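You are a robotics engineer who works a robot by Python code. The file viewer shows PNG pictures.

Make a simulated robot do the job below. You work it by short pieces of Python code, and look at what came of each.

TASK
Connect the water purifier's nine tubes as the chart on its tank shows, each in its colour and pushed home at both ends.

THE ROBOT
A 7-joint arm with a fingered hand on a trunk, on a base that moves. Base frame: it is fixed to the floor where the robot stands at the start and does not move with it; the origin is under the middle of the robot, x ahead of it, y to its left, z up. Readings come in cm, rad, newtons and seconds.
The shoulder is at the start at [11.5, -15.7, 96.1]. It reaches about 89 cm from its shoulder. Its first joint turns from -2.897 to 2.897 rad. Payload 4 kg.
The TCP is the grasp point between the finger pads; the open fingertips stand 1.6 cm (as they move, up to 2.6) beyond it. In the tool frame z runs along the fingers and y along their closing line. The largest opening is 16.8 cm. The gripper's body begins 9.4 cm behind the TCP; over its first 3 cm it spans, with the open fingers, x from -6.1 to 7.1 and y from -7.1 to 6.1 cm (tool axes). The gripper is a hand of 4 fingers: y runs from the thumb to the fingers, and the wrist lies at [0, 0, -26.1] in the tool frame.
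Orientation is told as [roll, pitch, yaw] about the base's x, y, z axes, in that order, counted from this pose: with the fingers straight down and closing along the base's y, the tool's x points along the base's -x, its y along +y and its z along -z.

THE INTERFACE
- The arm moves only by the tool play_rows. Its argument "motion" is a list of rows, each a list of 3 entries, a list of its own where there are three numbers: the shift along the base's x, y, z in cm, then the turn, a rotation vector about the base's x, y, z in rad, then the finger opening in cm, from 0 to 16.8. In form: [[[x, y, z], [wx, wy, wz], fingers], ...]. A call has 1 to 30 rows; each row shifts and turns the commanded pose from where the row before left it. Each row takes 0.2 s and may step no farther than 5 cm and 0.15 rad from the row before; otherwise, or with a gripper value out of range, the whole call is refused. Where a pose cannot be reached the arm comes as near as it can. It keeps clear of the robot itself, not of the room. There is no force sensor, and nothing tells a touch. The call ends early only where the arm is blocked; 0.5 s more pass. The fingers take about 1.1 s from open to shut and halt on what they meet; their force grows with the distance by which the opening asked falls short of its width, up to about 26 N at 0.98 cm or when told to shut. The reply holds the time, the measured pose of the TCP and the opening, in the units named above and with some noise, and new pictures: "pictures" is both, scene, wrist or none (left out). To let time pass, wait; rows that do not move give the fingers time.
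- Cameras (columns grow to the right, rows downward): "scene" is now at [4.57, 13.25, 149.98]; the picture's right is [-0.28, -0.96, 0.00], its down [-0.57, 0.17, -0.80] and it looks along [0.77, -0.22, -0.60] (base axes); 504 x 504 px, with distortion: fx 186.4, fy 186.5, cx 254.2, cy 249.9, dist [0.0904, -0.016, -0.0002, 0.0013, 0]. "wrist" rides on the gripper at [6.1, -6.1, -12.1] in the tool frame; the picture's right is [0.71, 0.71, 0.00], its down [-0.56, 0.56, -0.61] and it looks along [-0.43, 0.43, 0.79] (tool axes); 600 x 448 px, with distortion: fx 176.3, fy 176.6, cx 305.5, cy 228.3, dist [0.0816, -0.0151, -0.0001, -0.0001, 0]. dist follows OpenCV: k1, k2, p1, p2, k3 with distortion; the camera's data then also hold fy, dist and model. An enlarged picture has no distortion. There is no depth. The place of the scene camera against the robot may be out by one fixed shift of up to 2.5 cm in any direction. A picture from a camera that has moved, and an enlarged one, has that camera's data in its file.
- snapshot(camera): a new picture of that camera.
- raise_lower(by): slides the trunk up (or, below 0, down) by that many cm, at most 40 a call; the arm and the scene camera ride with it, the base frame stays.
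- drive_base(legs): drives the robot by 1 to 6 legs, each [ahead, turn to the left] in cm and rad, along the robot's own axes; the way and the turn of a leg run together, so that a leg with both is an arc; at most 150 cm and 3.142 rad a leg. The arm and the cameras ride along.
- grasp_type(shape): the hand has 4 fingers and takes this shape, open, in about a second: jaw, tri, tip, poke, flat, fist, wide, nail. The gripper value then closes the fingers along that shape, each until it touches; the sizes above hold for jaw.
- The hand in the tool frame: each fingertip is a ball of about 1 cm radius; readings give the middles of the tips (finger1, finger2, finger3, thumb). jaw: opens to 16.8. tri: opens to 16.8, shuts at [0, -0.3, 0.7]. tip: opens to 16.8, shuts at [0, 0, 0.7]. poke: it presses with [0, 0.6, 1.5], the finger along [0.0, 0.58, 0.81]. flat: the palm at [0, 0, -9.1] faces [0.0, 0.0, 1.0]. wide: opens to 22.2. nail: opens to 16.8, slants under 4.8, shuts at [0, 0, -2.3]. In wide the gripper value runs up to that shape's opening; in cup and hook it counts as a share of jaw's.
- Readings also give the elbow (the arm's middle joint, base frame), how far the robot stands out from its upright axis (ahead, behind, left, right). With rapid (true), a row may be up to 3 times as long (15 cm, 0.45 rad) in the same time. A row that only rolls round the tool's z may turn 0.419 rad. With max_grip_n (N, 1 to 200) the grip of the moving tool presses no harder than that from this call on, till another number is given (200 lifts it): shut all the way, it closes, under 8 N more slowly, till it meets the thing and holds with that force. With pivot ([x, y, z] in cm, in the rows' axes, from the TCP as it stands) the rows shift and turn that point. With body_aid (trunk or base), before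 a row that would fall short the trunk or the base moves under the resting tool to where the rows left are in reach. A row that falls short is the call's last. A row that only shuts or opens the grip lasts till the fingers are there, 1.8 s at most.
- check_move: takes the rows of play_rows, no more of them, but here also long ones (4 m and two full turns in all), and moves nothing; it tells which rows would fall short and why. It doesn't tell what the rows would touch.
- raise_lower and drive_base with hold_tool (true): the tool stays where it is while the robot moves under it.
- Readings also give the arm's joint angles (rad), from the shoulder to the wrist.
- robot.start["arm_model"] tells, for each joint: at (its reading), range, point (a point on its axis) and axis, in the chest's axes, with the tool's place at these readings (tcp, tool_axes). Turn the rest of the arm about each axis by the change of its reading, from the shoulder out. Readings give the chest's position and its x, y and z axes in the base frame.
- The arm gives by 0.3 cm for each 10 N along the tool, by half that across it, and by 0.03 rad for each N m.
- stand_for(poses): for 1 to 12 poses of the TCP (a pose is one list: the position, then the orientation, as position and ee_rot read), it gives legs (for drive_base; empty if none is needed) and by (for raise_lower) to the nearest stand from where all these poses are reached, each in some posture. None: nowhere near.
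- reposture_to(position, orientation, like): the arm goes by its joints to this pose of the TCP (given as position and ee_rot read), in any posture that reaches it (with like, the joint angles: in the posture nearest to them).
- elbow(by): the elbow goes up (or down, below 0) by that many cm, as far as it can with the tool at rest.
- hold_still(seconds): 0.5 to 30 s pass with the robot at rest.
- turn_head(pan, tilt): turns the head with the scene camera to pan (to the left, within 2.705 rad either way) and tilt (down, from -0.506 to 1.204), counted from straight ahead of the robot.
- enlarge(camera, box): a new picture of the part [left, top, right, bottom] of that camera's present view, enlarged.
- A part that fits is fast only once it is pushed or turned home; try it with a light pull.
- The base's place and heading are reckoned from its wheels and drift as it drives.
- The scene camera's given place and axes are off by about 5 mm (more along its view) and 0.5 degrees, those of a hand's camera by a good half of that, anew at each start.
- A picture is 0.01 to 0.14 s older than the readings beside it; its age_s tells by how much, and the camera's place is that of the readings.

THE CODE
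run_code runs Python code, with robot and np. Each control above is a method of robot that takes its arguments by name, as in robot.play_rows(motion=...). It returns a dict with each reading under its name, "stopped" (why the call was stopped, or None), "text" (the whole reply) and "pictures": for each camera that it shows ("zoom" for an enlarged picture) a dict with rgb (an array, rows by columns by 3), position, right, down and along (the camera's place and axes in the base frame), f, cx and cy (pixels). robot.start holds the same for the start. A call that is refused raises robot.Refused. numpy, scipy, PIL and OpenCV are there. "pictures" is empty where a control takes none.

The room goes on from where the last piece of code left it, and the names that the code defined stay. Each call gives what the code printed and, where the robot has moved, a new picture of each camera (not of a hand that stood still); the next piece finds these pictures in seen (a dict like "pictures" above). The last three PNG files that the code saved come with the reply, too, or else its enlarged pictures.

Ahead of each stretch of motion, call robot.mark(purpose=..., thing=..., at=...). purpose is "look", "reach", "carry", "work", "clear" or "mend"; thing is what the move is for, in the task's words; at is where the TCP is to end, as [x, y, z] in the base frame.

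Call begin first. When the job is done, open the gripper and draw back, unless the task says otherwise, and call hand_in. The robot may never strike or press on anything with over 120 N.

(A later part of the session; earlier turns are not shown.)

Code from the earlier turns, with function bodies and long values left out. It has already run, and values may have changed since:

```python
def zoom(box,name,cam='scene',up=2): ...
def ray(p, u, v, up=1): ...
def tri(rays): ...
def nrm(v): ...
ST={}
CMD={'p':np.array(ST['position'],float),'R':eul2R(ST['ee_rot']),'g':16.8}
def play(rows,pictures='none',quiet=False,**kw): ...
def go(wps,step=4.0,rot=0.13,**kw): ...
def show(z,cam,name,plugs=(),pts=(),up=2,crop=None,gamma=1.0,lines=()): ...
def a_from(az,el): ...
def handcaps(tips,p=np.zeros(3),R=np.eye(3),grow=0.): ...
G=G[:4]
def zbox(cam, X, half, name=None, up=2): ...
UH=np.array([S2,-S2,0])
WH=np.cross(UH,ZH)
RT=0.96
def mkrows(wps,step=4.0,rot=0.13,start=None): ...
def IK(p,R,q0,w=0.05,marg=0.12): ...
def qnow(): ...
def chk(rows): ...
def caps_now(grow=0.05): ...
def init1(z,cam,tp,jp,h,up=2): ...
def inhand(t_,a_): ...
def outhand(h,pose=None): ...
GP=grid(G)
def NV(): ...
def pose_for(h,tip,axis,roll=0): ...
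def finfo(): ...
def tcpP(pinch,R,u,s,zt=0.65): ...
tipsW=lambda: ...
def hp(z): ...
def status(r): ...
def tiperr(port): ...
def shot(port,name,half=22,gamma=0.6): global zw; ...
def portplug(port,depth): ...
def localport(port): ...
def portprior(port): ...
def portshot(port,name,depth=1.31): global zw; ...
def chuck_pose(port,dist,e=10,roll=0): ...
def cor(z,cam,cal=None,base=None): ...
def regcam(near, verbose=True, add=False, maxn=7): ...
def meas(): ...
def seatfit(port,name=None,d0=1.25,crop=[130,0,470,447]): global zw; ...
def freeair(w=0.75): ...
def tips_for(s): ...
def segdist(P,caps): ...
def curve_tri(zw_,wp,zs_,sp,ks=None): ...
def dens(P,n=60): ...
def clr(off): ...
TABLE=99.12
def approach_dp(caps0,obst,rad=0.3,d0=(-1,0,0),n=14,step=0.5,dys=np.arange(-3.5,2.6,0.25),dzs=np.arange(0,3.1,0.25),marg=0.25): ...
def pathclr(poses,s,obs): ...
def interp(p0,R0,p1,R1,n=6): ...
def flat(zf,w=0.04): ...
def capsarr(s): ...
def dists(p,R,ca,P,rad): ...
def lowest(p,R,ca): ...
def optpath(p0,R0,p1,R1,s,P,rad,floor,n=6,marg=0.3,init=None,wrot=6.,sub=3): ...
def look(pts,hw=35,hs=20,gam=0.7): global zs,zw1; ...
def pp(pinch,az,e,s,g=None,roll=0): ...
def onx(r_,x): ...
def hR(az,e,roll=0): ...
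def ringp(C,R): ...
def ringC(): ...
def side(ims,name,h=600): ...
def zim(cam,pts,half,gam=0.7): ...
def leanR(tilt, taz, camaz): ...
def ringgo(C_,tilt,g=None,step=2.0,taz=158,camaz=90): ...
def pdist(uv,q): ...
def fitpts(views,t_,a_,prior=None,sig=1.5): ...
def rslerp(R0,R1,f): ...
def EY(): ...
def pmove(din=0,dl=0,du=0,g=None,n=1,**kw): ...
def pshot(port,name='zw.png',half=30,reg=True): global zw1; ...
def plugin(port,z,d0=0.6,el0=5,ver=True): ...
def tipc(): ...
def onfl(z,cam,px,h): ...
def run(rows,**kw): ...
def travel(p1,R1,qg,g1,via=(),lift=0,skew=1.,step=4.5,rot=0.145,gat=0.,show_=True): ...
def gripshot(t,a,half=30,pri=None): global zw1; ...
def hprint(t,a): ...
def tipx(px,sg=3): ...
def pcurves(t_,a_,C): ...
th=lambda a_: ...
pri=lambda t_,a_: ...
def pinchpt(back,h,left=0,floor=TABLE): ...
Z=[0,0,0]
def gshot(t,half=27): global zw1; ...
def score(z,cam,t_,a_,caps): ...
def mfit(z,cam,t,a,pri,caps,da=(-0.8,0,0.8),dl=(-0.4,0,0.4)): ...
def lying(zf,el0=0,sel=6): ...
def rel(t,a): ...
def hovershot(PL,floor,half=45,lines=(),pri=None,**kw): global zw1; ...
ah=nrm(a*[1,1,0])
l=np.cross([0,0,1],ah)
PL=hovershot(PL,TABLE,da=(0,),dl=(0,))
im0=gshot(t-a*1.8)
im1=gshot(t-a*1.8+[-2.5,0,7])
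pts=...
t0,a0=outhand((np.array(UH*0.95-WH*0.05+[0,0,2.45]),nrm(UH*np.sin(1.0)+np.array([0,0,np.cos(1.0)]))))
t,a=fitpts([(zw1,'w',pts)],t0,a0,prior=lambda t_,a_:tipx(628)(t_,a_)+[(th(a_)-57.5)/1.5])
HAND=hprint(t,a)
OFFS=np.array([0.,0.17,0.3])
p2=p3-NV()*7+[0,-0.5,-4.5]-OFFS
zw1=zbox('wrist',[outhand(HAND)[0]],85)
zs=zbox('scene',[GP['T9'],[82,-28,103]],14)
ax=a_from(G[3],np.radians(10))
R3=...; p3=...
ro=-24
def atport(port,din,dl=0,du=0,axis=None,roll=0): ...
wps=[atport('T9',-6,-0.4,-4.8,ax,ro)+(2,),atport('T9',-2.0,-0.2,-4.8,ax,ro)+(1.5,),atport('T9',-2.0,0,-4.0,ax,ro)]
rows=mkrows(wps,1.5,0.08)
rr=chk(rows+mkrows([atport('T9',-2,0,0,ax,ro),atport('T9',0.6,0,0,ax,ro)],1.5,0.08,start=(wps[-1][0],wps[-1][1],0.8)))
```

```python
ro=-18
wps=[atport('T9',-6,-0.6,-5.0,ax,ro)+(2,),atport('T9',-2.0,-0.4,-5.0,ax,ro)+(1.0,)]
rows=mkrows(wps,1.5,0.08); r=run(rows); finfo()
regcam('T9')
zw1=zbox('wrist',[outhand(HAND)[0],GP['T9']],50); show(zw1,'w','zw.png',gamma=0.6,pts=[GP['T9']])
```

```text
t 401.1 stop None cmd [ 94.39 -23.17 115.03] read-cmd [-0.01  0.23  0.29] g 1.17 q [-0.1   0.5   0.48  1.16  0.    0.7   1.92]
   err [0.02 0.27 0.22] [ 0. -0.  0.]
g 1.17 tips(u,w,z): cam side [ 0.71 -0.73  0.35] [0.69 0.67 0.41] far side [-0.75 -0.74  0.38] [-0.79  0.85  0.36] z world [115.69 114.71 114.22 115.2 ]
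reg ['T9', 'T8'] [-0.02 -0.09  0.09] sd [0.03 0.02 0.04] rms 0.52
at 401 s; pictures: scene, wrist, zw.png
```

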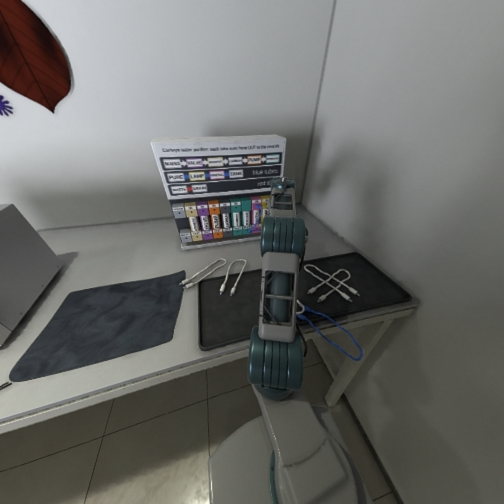

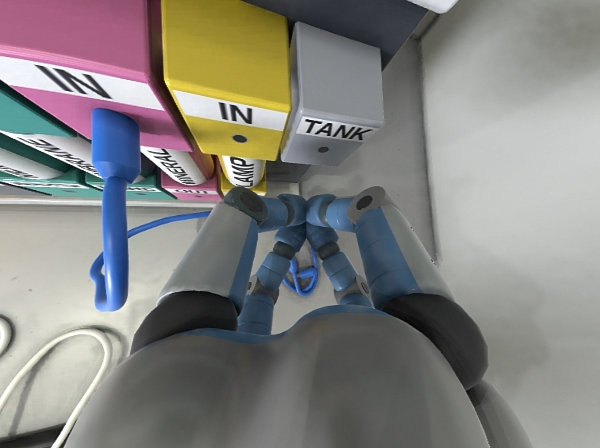

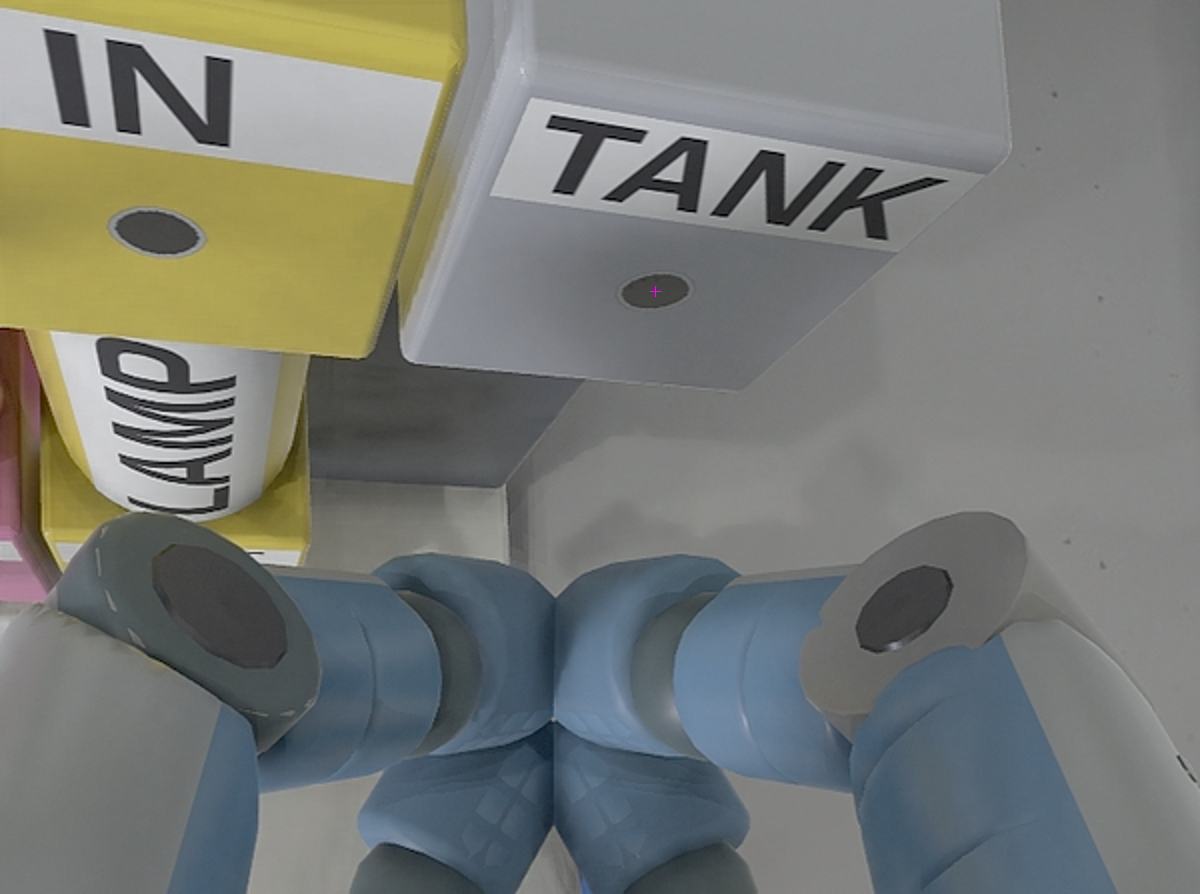

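```python
print(onfl(zoom([255,235,355,310],'zw.png',cam='wrist'),'w',[(600,450)],TABLE+0.5))
ph,Rh,_=pp([86.5,-27,108.5],0,45,2.2)
rows=mkrows([(ph,Rh,4.3)],3,0.12); rr=chk(rows); assert 'every row' in rr['text']
robot.mark(purpose='mend',thing='second blue tube, pick it up again',at=[float(x) for x in ph])
r=run(rows)
zw1=zbox('wrist',[[99,-26,99.8],[83,-26,99.8]],30); show(zw1,'w','zw.png',gamma=0.6)
zs=zbox('scene',[[99,-20,99.8],[83,-30,99.8]],18); show(zs,'s','zs.png',gamma=0.7)
```

```text
[[ 87.44 -27.23  99.62]]
4 rows: every row is in reach
t 402.4 stop None cmd [ 87.6  -27.17 110.22] read-cmd [-0.06  0.23  0.41] g 4.32 q [ 0.12  0.63  0.41  1.45 -0.61  0.56  2.12]
   err [0.1  0.3  0.44] [-0.01 -0.    0.  ]
at 402 s; pictures: scene, wrist, zw.png, zs.png
```

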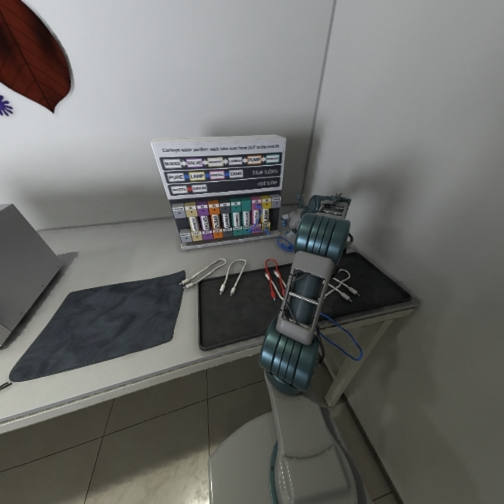

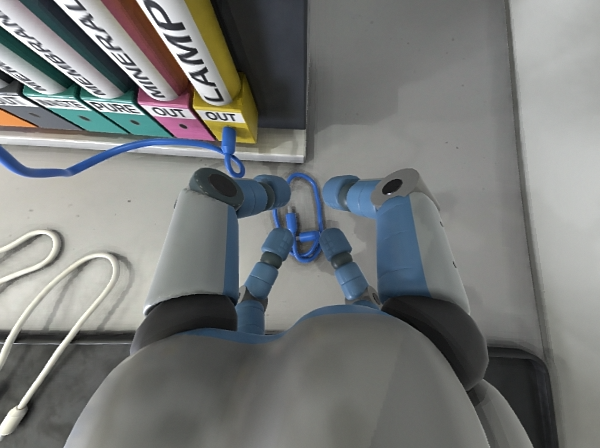

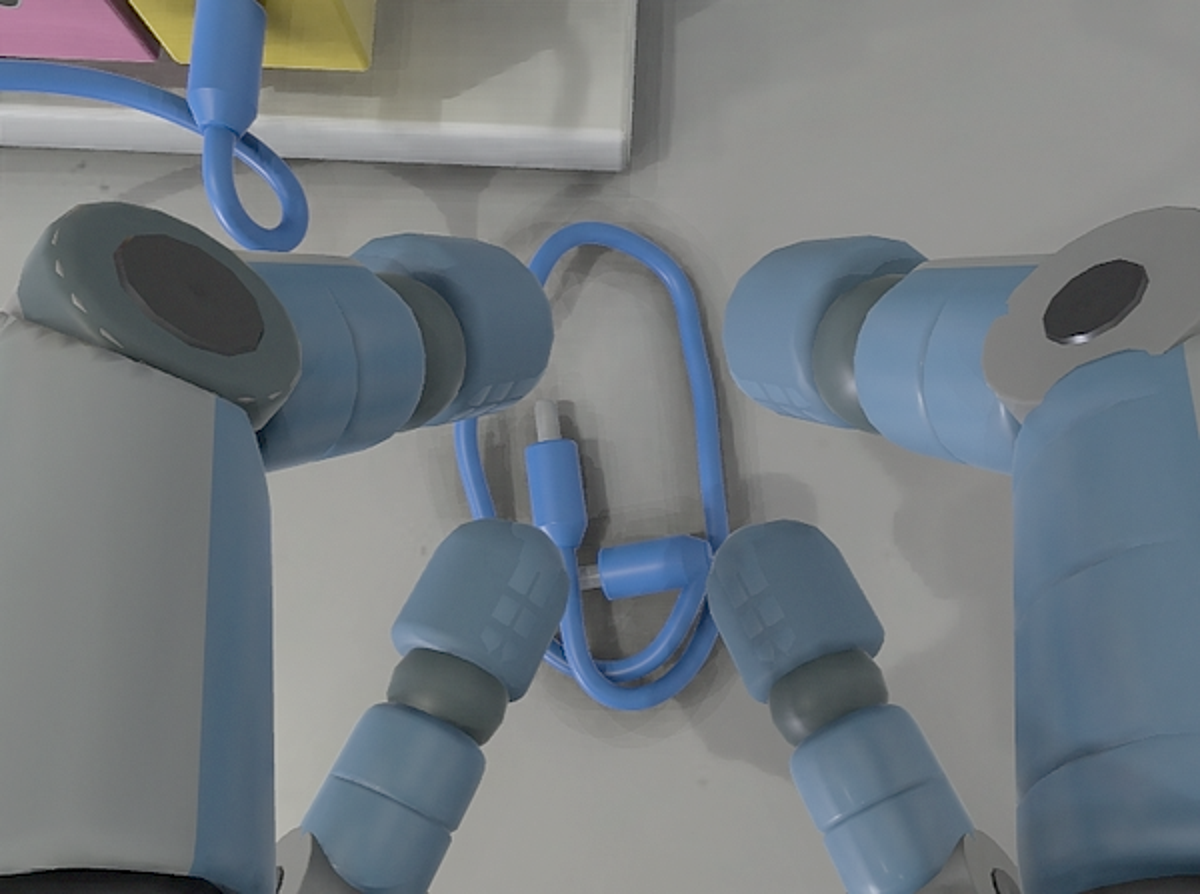

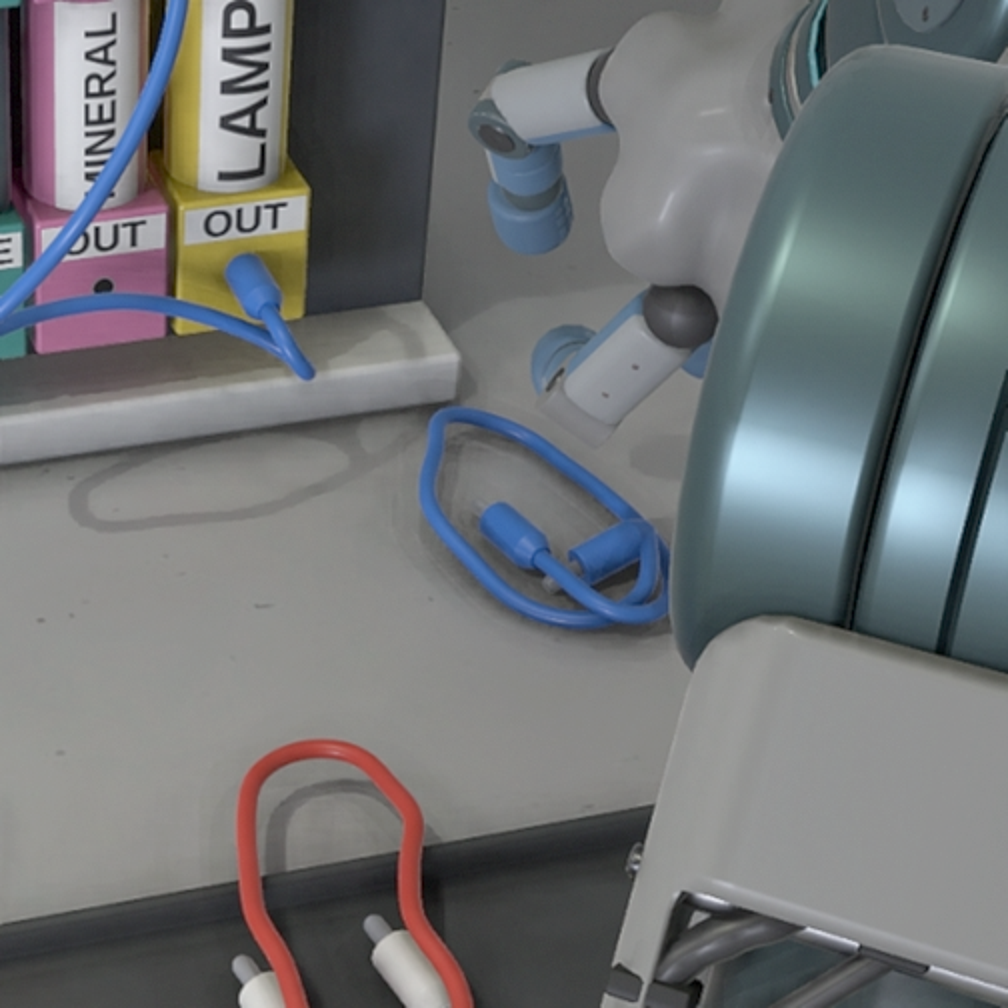

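```python
t,a=init1(zw1,'w',(546,404),(566,540),TABLE+0.75); PL=mfit(zw1,'w',t,a,lying(TABLE,-3),caps_now(0.05),da=(0,),dl=(0,))
zA=zw1; zsA=zs
for P_,azs in (((74.3,-28,101),(-55,-65,-80)),((74.3,-20,101),(-55,-65,-80)),((74.3,-2,101),(55,65,80,90))):
    for az_ in azs:
        o=[]
        for e_ in (42,57):
            p_,R_,_=pp(P_,az_,e_,1.3); q_,er=IK(p_,R_,[0.3,0.,0.3,1.7,0,0.8,2.2-az_/60]); o.append((er,q_[4:].round(2).tolist()))
        print(P_[1],az_,o)
zr=zoom([440,300,590,412],'zw.png',cam='wrist'); show(zr,'w','zw.png',gamma=0.5)
zr2=zoom([0,290,150,402],'zw2.png',cam='wrist'); show(zr2,'w','zw2.png',gamma=0.5)
zs=zbox('scene',[[74.3,19,100],[74.3,-5,100]],6); show(zs,'s','zs.png',gamma=0.5)
```

```text
fit tip [ 91.94 -24.46  99.71] az,el [ 8.7 -5.9] n [69] med 0.37 sd [0.03 0.02 0.08] [0.39 1.96] {}
score 56.1
-28 -55 [(0.0, [0.43, 0.07, 2.75]), (0.0, [0.38, 0.49, 2.73])]
-28 -65 [(0.0, [0.51, 0.17, 2.78]), (0.0, [0.43, 0.54, 2.76])]
-28 -80 [(0.0, [0.77, 0.44, 2.79]), (0.0, [0.63, 0.71, 2.78])]
-20 -55 [(0.0, [0.46, 0.1, 2.77]), (0.0, [0.4, 0.49, 2.75])]
-20 -65 [(0.0, [0.6, 0.26, 2.8]), (0.0, [0.48, 0.57, 2.78])]
-20 -80 [(0.0, [0.91, 0.53, 2.78]), (0.0, [0.73, 0.78, 2.78])]
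-2 55 [(0.0, [-0.96, 0.44, 1.45]), (0.0, [-0.74, 0.67, 1.58])]
-2 65 [(0.0, [-1.07, 0.57, 1.41]), (0.0, [-0.85, 0.76, 1.5])]
-2 80 [(0.0, [-1.26, 0.72, 1.52]), (0.0, [-1.05, 0.91, 1.44])]
-2 90 [(0.5, [-1.45, 0.81, 1.61]), (0.0, [-1.22, 1.0, 1.49])]
at 402 s; pictures: zw.png, zw2.png, zs.png
```

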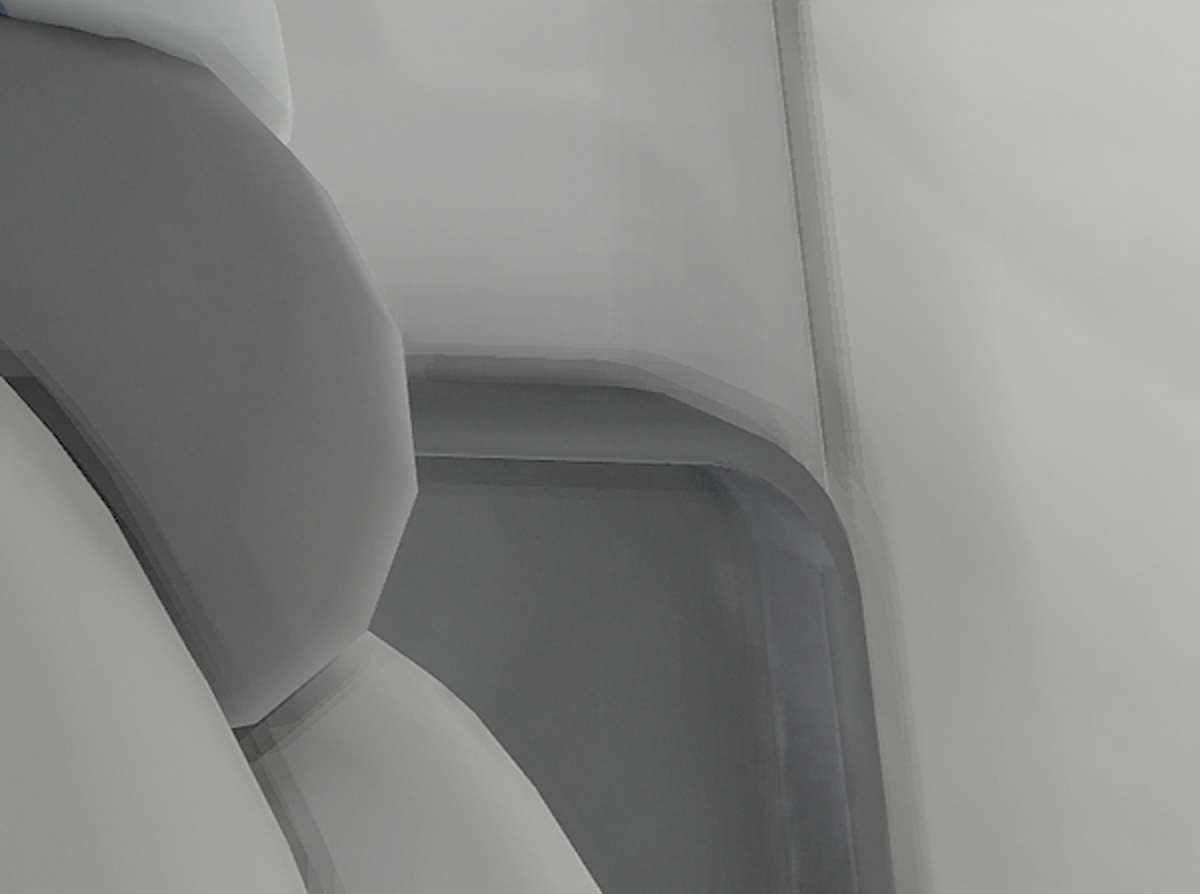

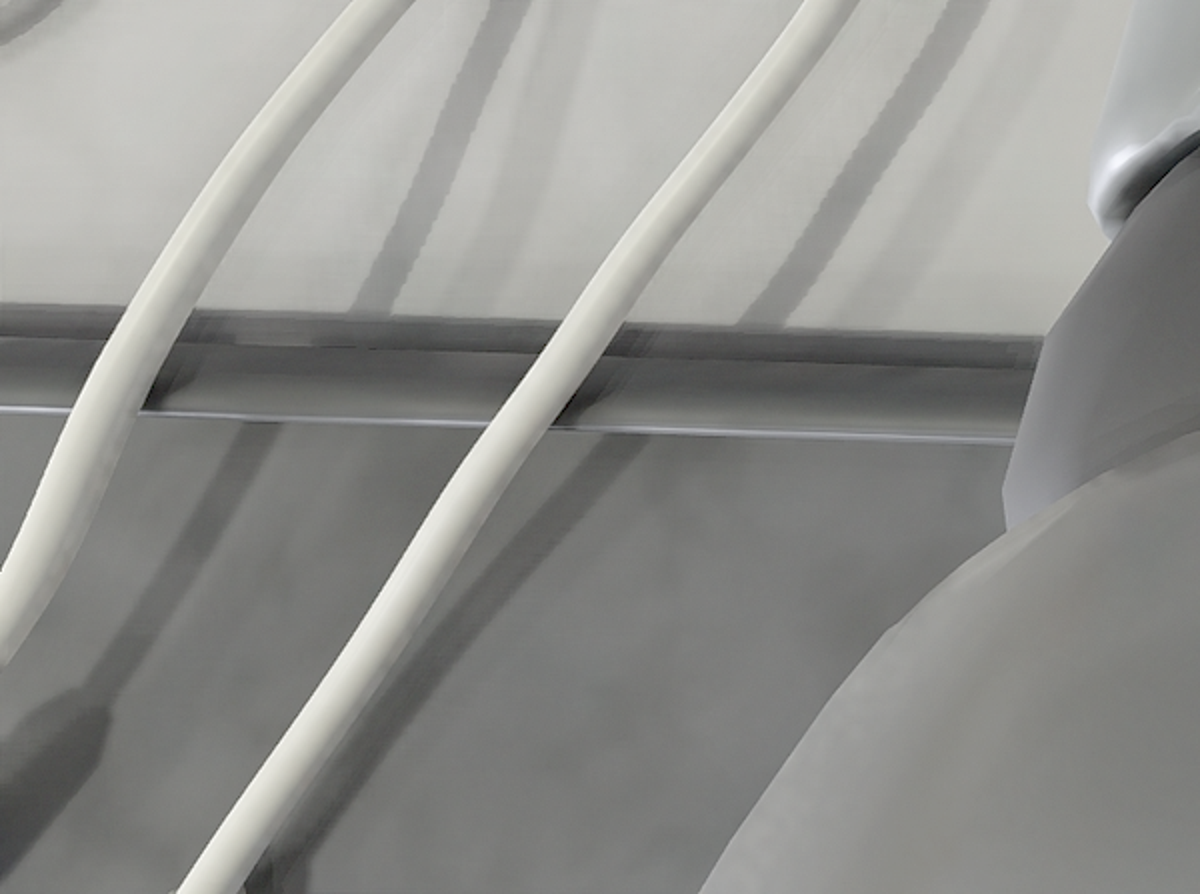

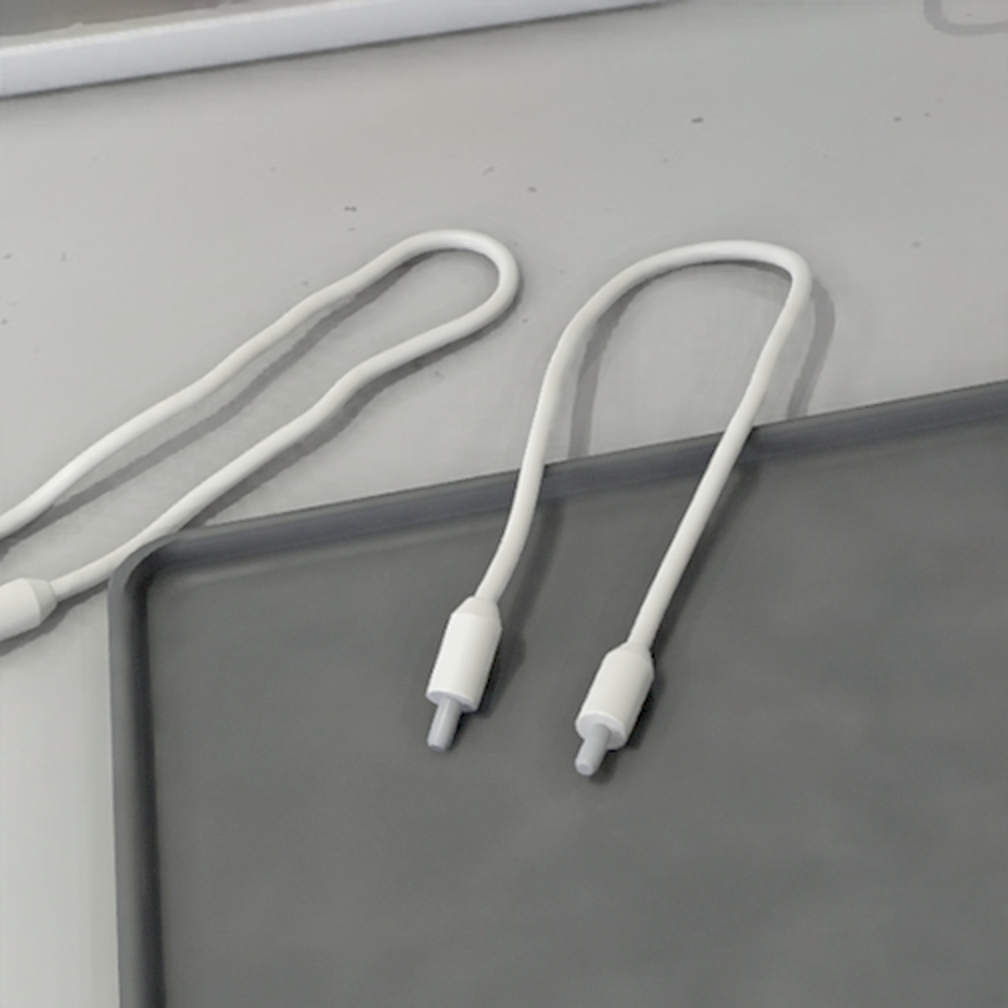

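```python
import inspect
s=robot.snapshot(camera='scene'); w=robot.snapshot(camera='wrist')
from PIL import Image
Image.fromarray(s['pictures']['scene']['rgb']).resize((1008,1008),Image.LANCZOS).save('s.png')
Image.fromarray(w['pictures']['wrist']['rgb']).resize((1200,896),Image.LANCZOS).save('w.png')
print(s['text'][:1500])
```

```text
taken
at 402 s; pictures: s.png, w.png
```

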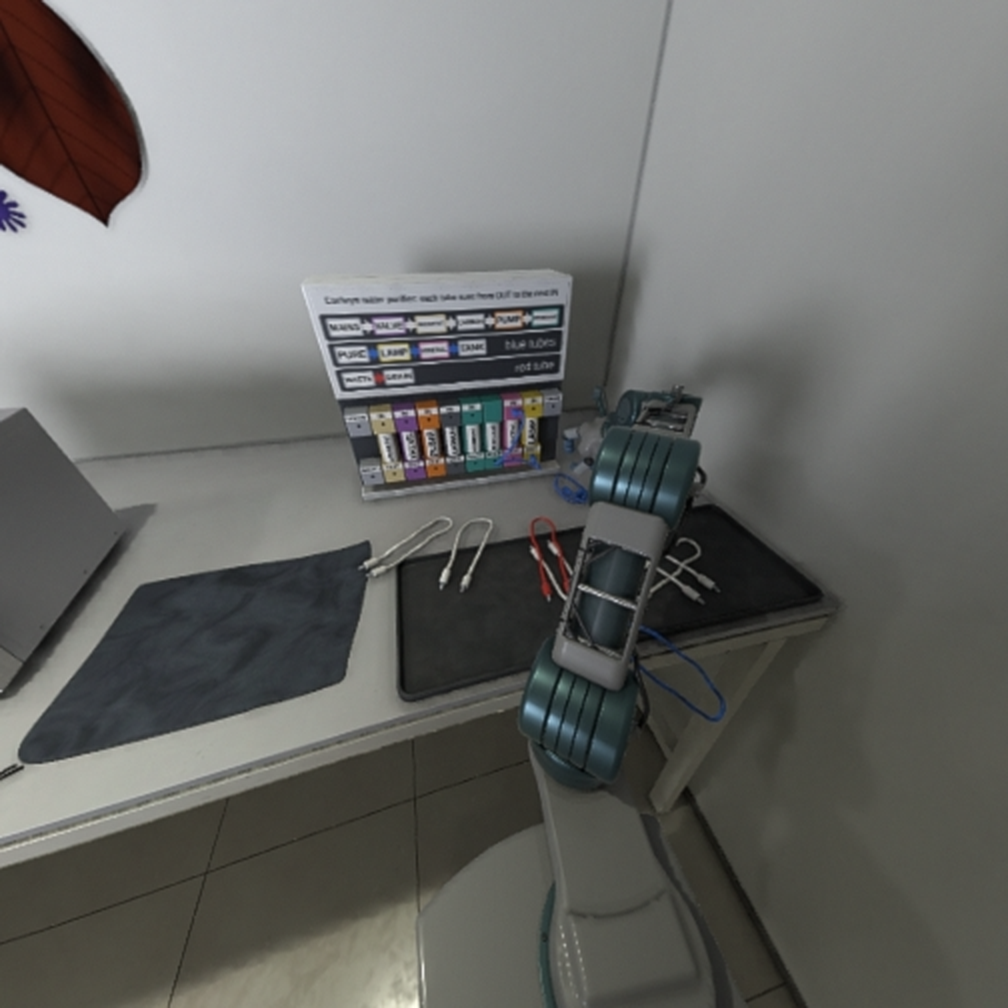

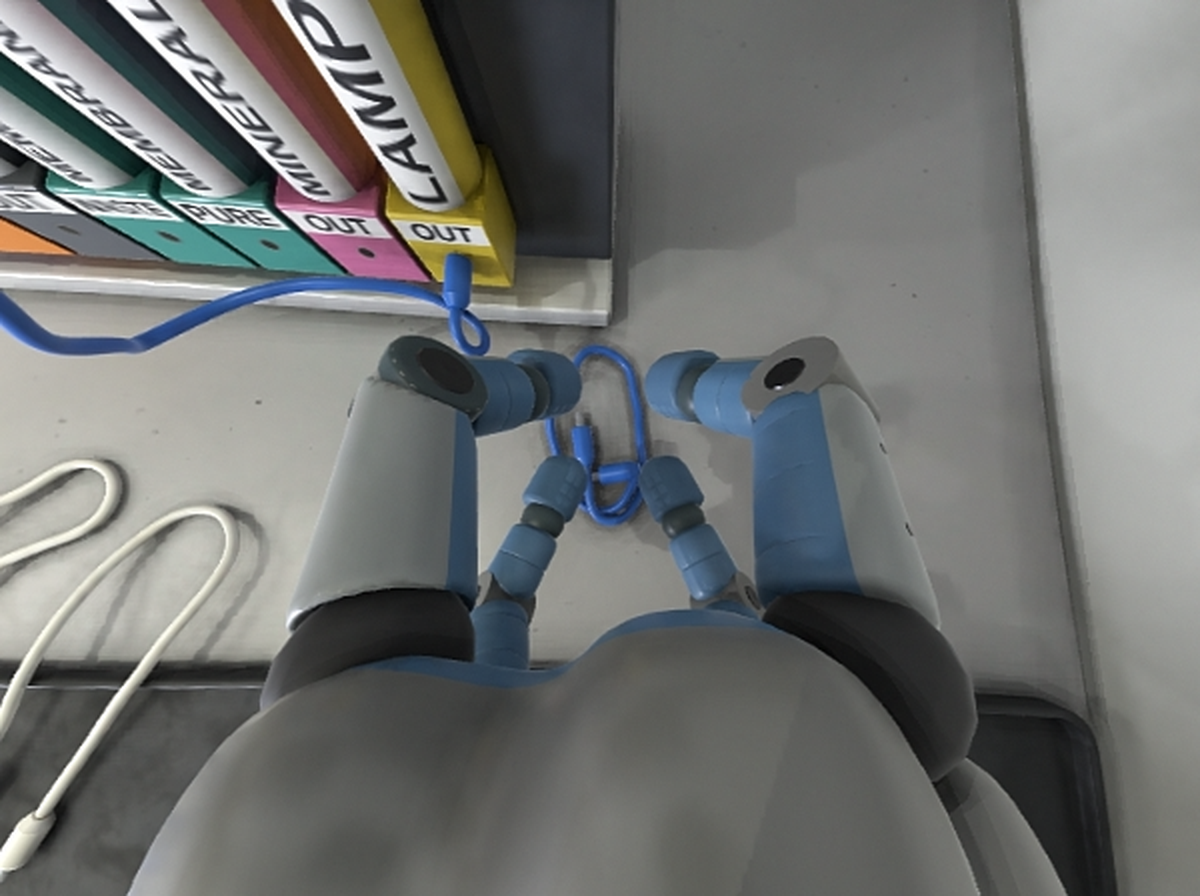

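```python
zr=zbox('wrist',[[74.3,-48,100]],40); zr2=zbox('wrist',[[74.3,2,100]],40); zs=zbox('scene',[[74.3,2,100]],14)
show(zr,'w','a.png',gamma=0.45); show(zr2,'w','b.png',gamma=0.45); show(zs,'s','c.png',gamma=0.45)
print(cor(zr,'w')['position'],cor(zs,'s')['position'])
```

```text
[ 85.33 -26.77 125.24] [ 17.99  11.73 155.48]
at 402 s; pictures: a.png, b.png, c.png
```

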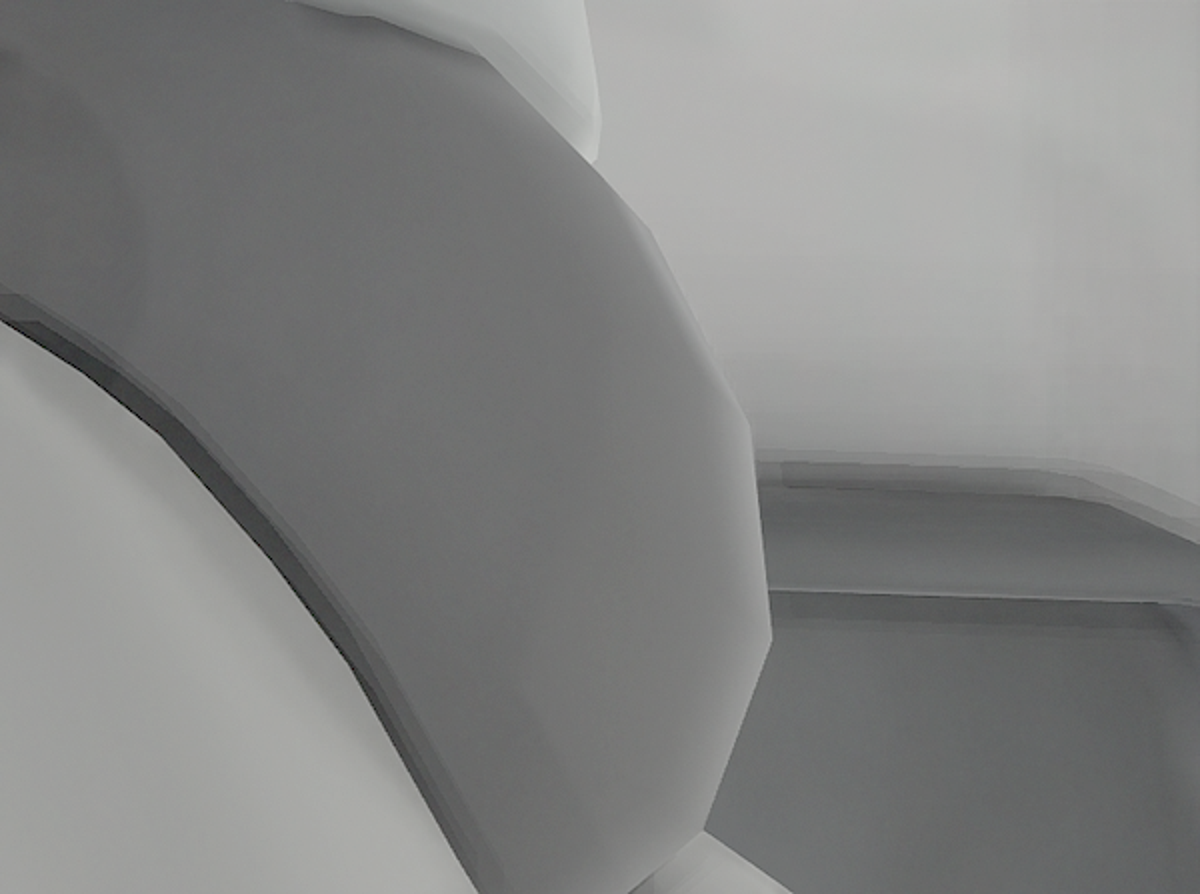

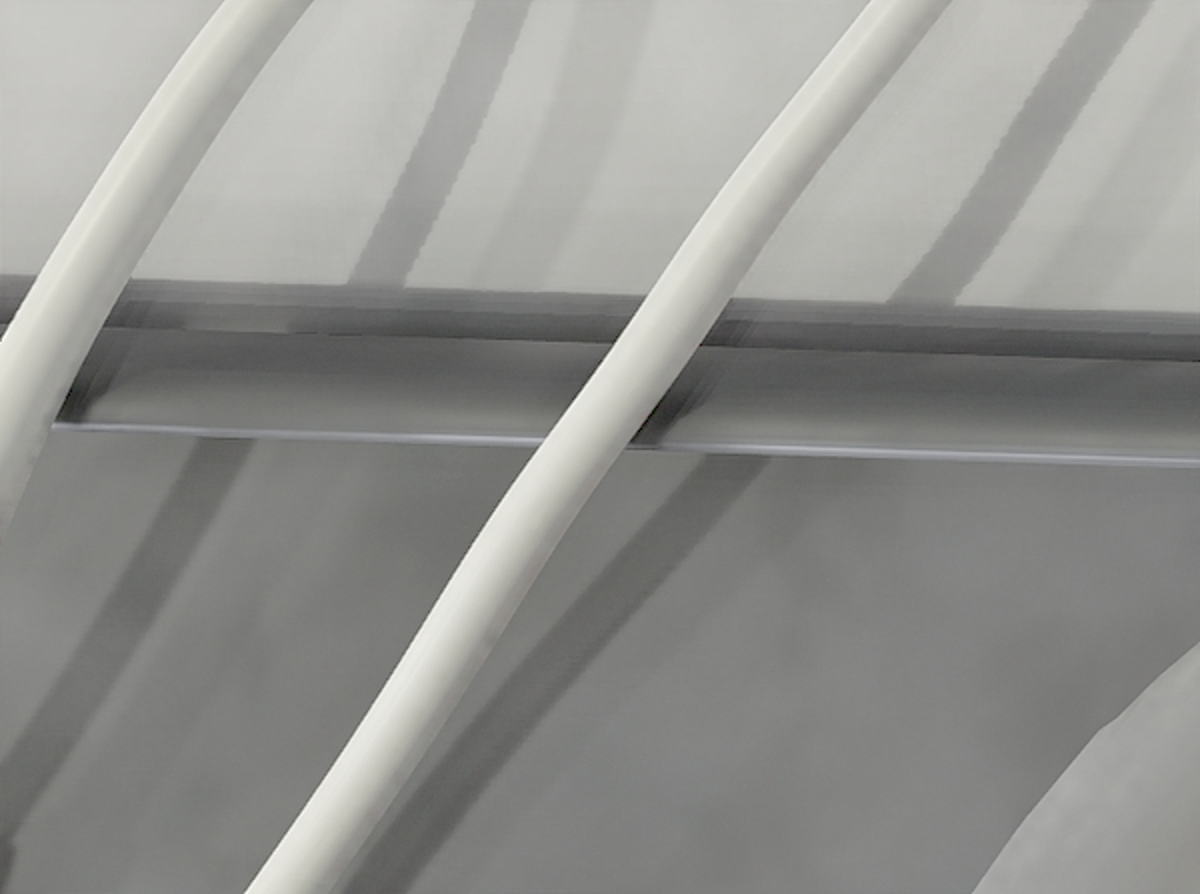

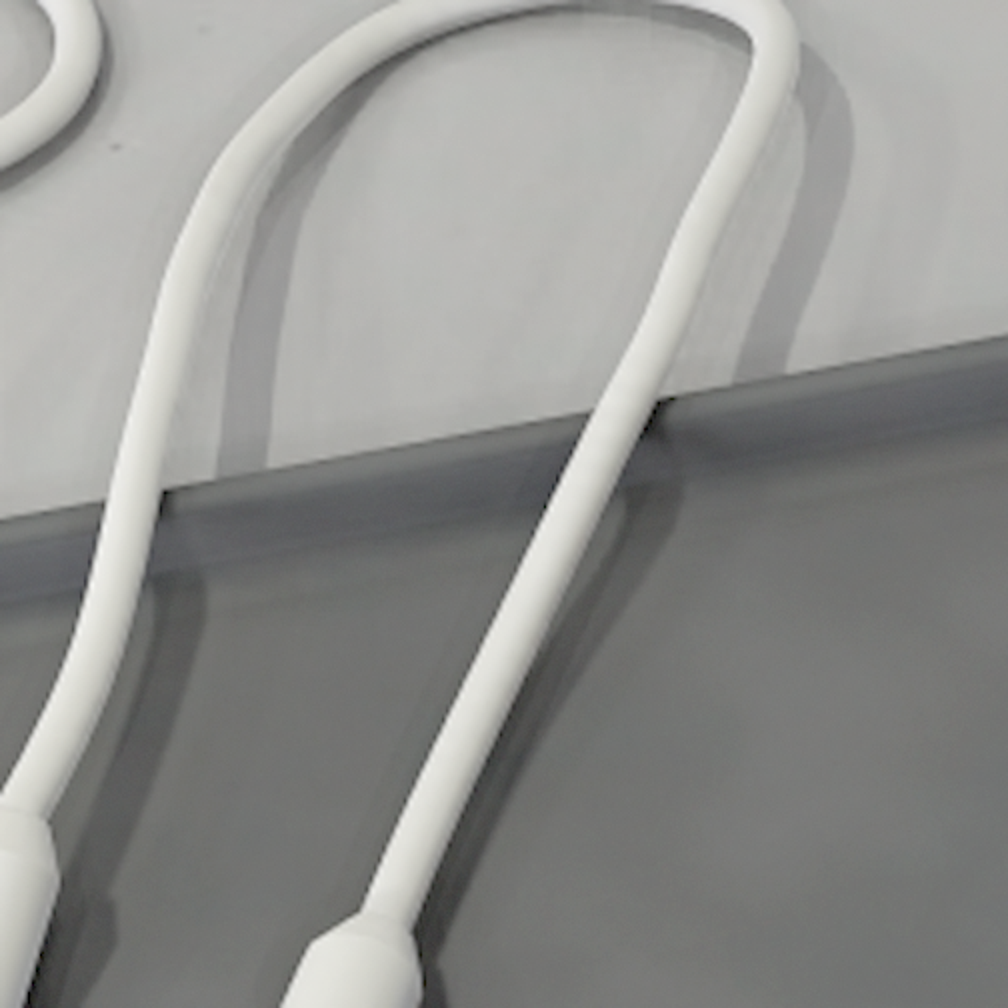

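```python
for h in (100.2,100.4,100.6,100.8):
    a=onfl(zr2,'w',[(100,426),(1100,461)],h); b=onfl(zr,'w',[(800,591),(1150,602)],h); c=onfl(zs,'s',[(20,517),(980,341)],h)
    print(h,'wrist inner',a[:,:2].round(2).tolist(),b[:,:2].round(2).tolist(),'scene far',c[:,:2].round(2).tolist())
print('foot',onfl(zr2,'w',[(200,328),(1100,357)],TABLE).round(2).tolist(),onfl(zr,'w',[(800,487),(1050,497)],TABLE).round(2).tolist())
print(tri([ray(cor(zr2,'w'),600,425,2),ray(cor(zs,'s'),626,408,2)]),tri([ray(cor(zr2,'w'),22,408,2),ray(cor(zs,'s'),133,497,2)]))
print('inner foot',onfl(zs,'s',[(20,600),(980,425)],99.64).round(2).tolist())
look([PL[0],PL[0]-PL[1]*4],hw=42,hs=14)
```

```text
100.2 wrist inner [[74.56, 7.29], [74.24, -3.67]] [[72.94, -49.69], [72.84, -53.64]] scene far [[75.86, 8.04], [75.52, -4.0]]
100.4 wrist inner [[74.65, 7.02], [74.32, -3.86]] [[73.04, -49.51], [72.94, -53.43]] scene far [[75.65, 8.05], [75.31, -3.94]]
100.6 wrist inner [[74.74, 6.75], [74.41, -4.04]] [[73.14, -49.33], [73.04, -53.21]] scene far [[75.44, 8.06], [75.1, -3.88]]
100.8 wrist inner [[74.82, 6.48], [74.5, -4.23]] [[73.24, -49.14], [73.14, -53.0]] scene far [[75.23, 8.08], [74.89, -3.83]]
foot [[75.16, 7.82, 99.12], [74.88, -2.53, 99.12]] [[73.55, -50.82, 99.12], [73.45, -53.78, 99.12]]
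(array([ 74.89,   0.77, 101.01]), [0.12, 0.12]) (array([ 75.06,   6.81, 101.05]), [0.13, 0.13])
inner foot [[75.02, 8.23, 99.64], [74.62, -3.74, 99.64]]
at 402 s; pictures: zw.png, zs.png
```

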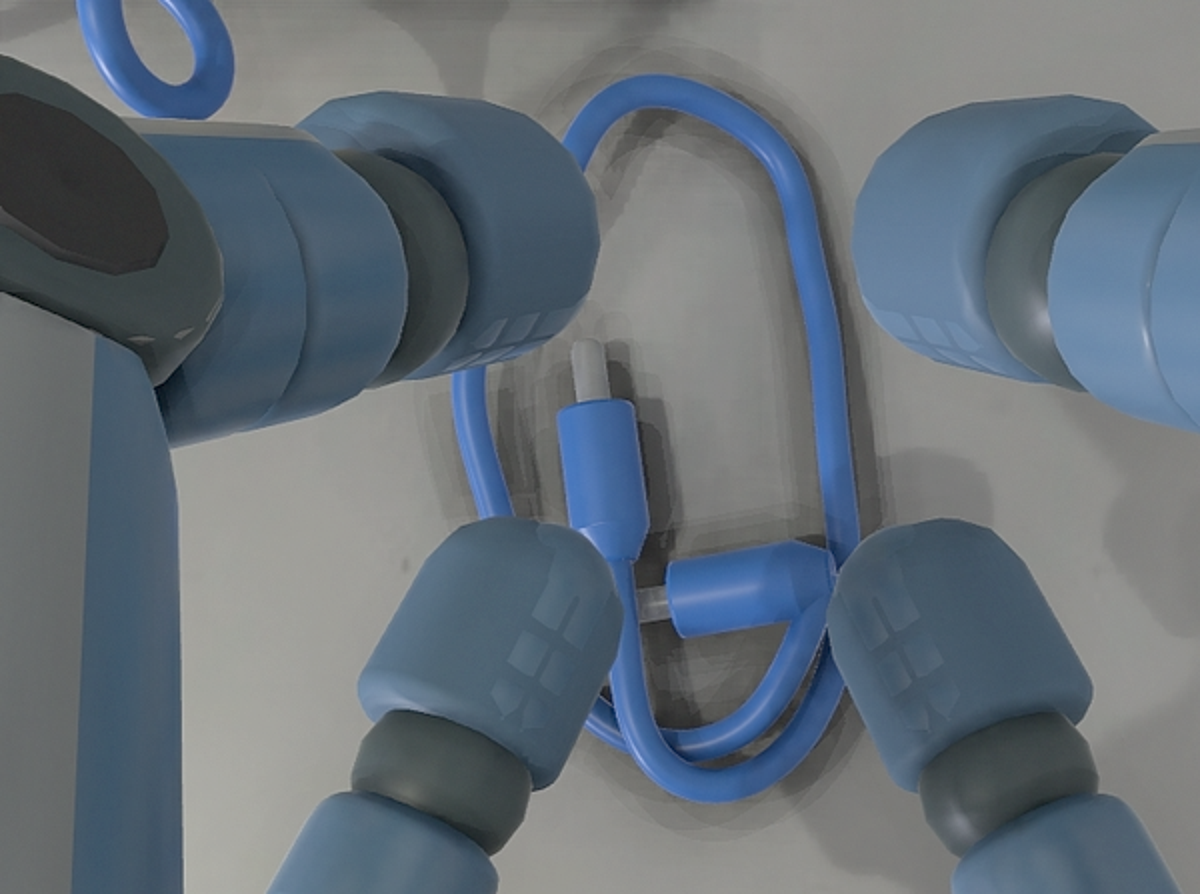

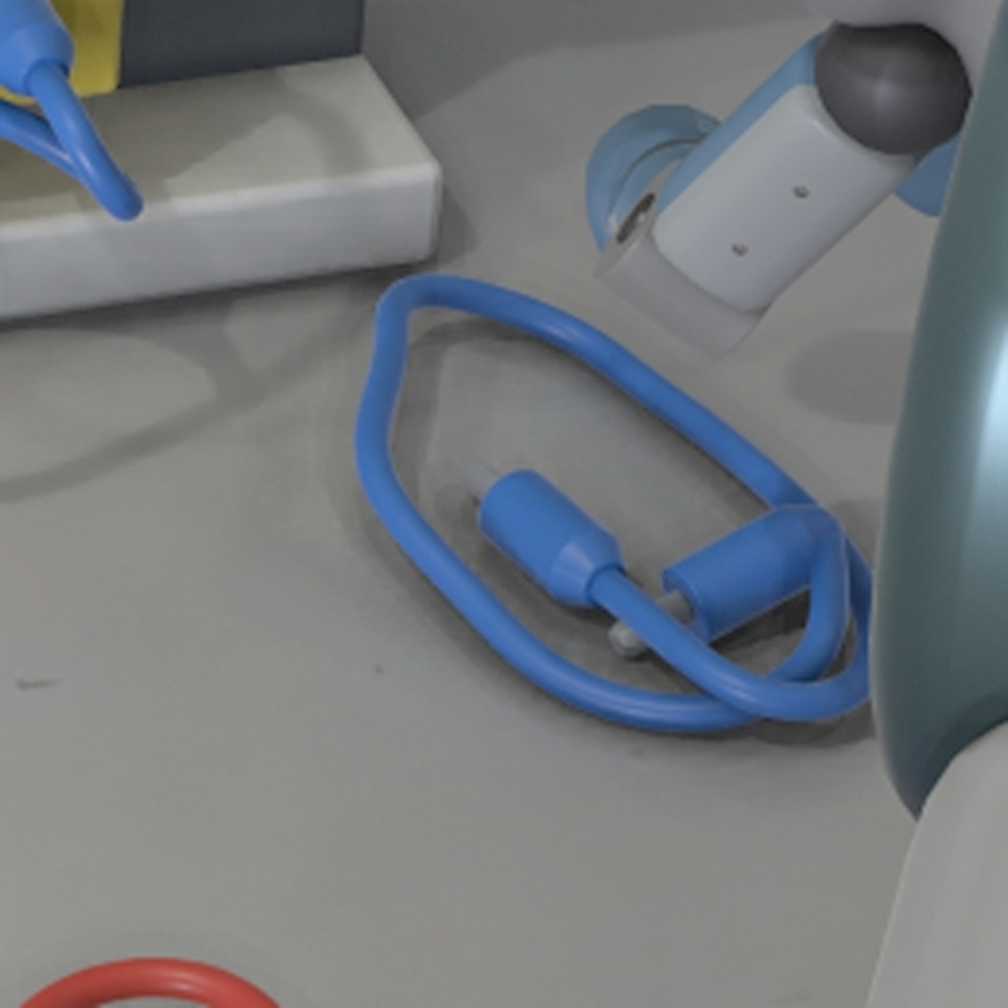

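```python
RIMZ=100.7; rimx=lambda y:74.83+0.0287*y
t,a=PL; l=nrm(np.cross([0,0,1],a)); ah=nrm(a*[1,1,0])
def pc(P): P=np.atleast_2d(P); return np.c_[-(P-t)@ah,(P-t)@l,P[:,2]-TABLE].round(2).tolist()
print(RT,GP['T9'],GP['B7'],GP['B0'],NV())
print('left strand',pc(onfl(zw1,'w',[(495,520),(472,440),(468,380),(575,150),(620,100)],TABLE+.35)))
print('left strand scene',pc(onfl(zs,'s',[(640,710),(540,670),(460,590),(390,500),(375,420),(392,320)],TABLE+.35)))
print('swivel',tri([ray(cor(zw1,'w'),672,600,2),ray(cor(zs,'s'),686,608,2)]),pc(tri([ray(cor(zw1,'w'),672,600,2),ray(cor(zs,'s'),686,608,2)])[0]),pc(tri([ray(cor(zw1,'w'),828,570,2),ray(cor(zs,'s'),825,530,2)])[0]))
q0=qnow()
for y in (-28,-36,-42):
  for az in (-65,-80):
    out=[]
    for e in (62,45,32):
        p_,R_,_=pp([rimx(y),y,RIMZ+0.7],az,e,1.6); q,er=IK(p_,R_,q0); out.append((np.round(q,2).tolist(),round(er,2)))
    print(y,az,out)
zbox('scene',[[72,-20,100],[72,-52,100]],12,'zs.png')
```

```text
0.96 [ 98.62 -23.32 119.16] [ 98.99 -13.32 106.16] [100.27  21.65 106.16] [ 1.   -0.04  0.  ]
left strand [[2.95, 2.06, 0.35], [1.43, 2.29, 0.35], [0.31, 2.23, 0.35], [-3.77, -0.3, 0.35], [-4.62, -1.27, 0.35]]
left strand scene [[6.74, 0.84, 0.35], [5.15, 1.7, 0.35], [2.71, 1.69, 0.35], [0.01, 1.39, 0.35], [-2.15, 0.39, 0.35], [-4.7, -1.49, 0.35]]
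swivel (array([ 87.19, -26.2 ,  99.77]), [0.13, 0.13]) [[4.96, -1.0, 0.65]] [[4.85, -3.74, 1.27]]
-28 -65 [([-0.21, 0.71, 0.35, 1.66, 0.37, 0.7, 2.69], 0.0), ([-0.46, 0.91, 0.34, 1.84, 0.48, 0.27, 2.74], 0.0), ([-0.89, 1.34, 0.54, 1.71, 0.56, -0.0, 2.76], 0.0)]
-28 -80 [([-0.43, 0.91, 0.56, 1.34, 0.59, 0.84, 2.75], 0.0), ([-0.8, 1.2, 0.68, 1.32, 0.74, 0.51, 2.76], 0.0), ([-1.09, 1.43, 0.87, 1.15, 0.88, 0.3, 2.76], 0.0)]
-36 -65 [([-0.05, 0.68, 0.45, 1.51, 0.3, 0.73, 2.6], 0.0), ([-0.24, 0.83, 0.38, 1.78, 0.38, 0.26, 2.65], 0.0), ([-0.4, 0.96, 0.43, 1.89, 0.48, -0.1, 2.73], 0.0)]
-36 -80 [([-0.05, 0.6, 0.54, 1.37, 0.54, 0.82, 2.73], 0.0), ([-0.44, 0.96, 0.61, 1.43, 0.64, 0.44, 2.75], 0.0), ([-0.79, 1.27, 0.79, 1.29, 0.75, 0.21, 2.76], 0.0)]
-42 -65 [([0.07, 0.64, 0.54, 1.35, 0.27, 0.77, 2.54], 0.0), ([-0.12, 0.82, 0.45, 1.66, 0.32, 0.28, 2.58], 0.0), ([-0.26, 0.93, 0.47, 1.81, 0.38, -0.1, 2.65], 0.0)]
-42 -80 [([0.08, 0.54, 0.63, 1.22, 0.53, 0.86, 2.66], 0.0), ([-0.15, 0.72, 0.59, 1.46, 0.6, 0.42, 2.73], 0.0), ([-0.51, 1.08, 0.74, 1.38, 0.68, 0.15, 2.75], 0.0)]
at 402 s; pictures: zs.png
```

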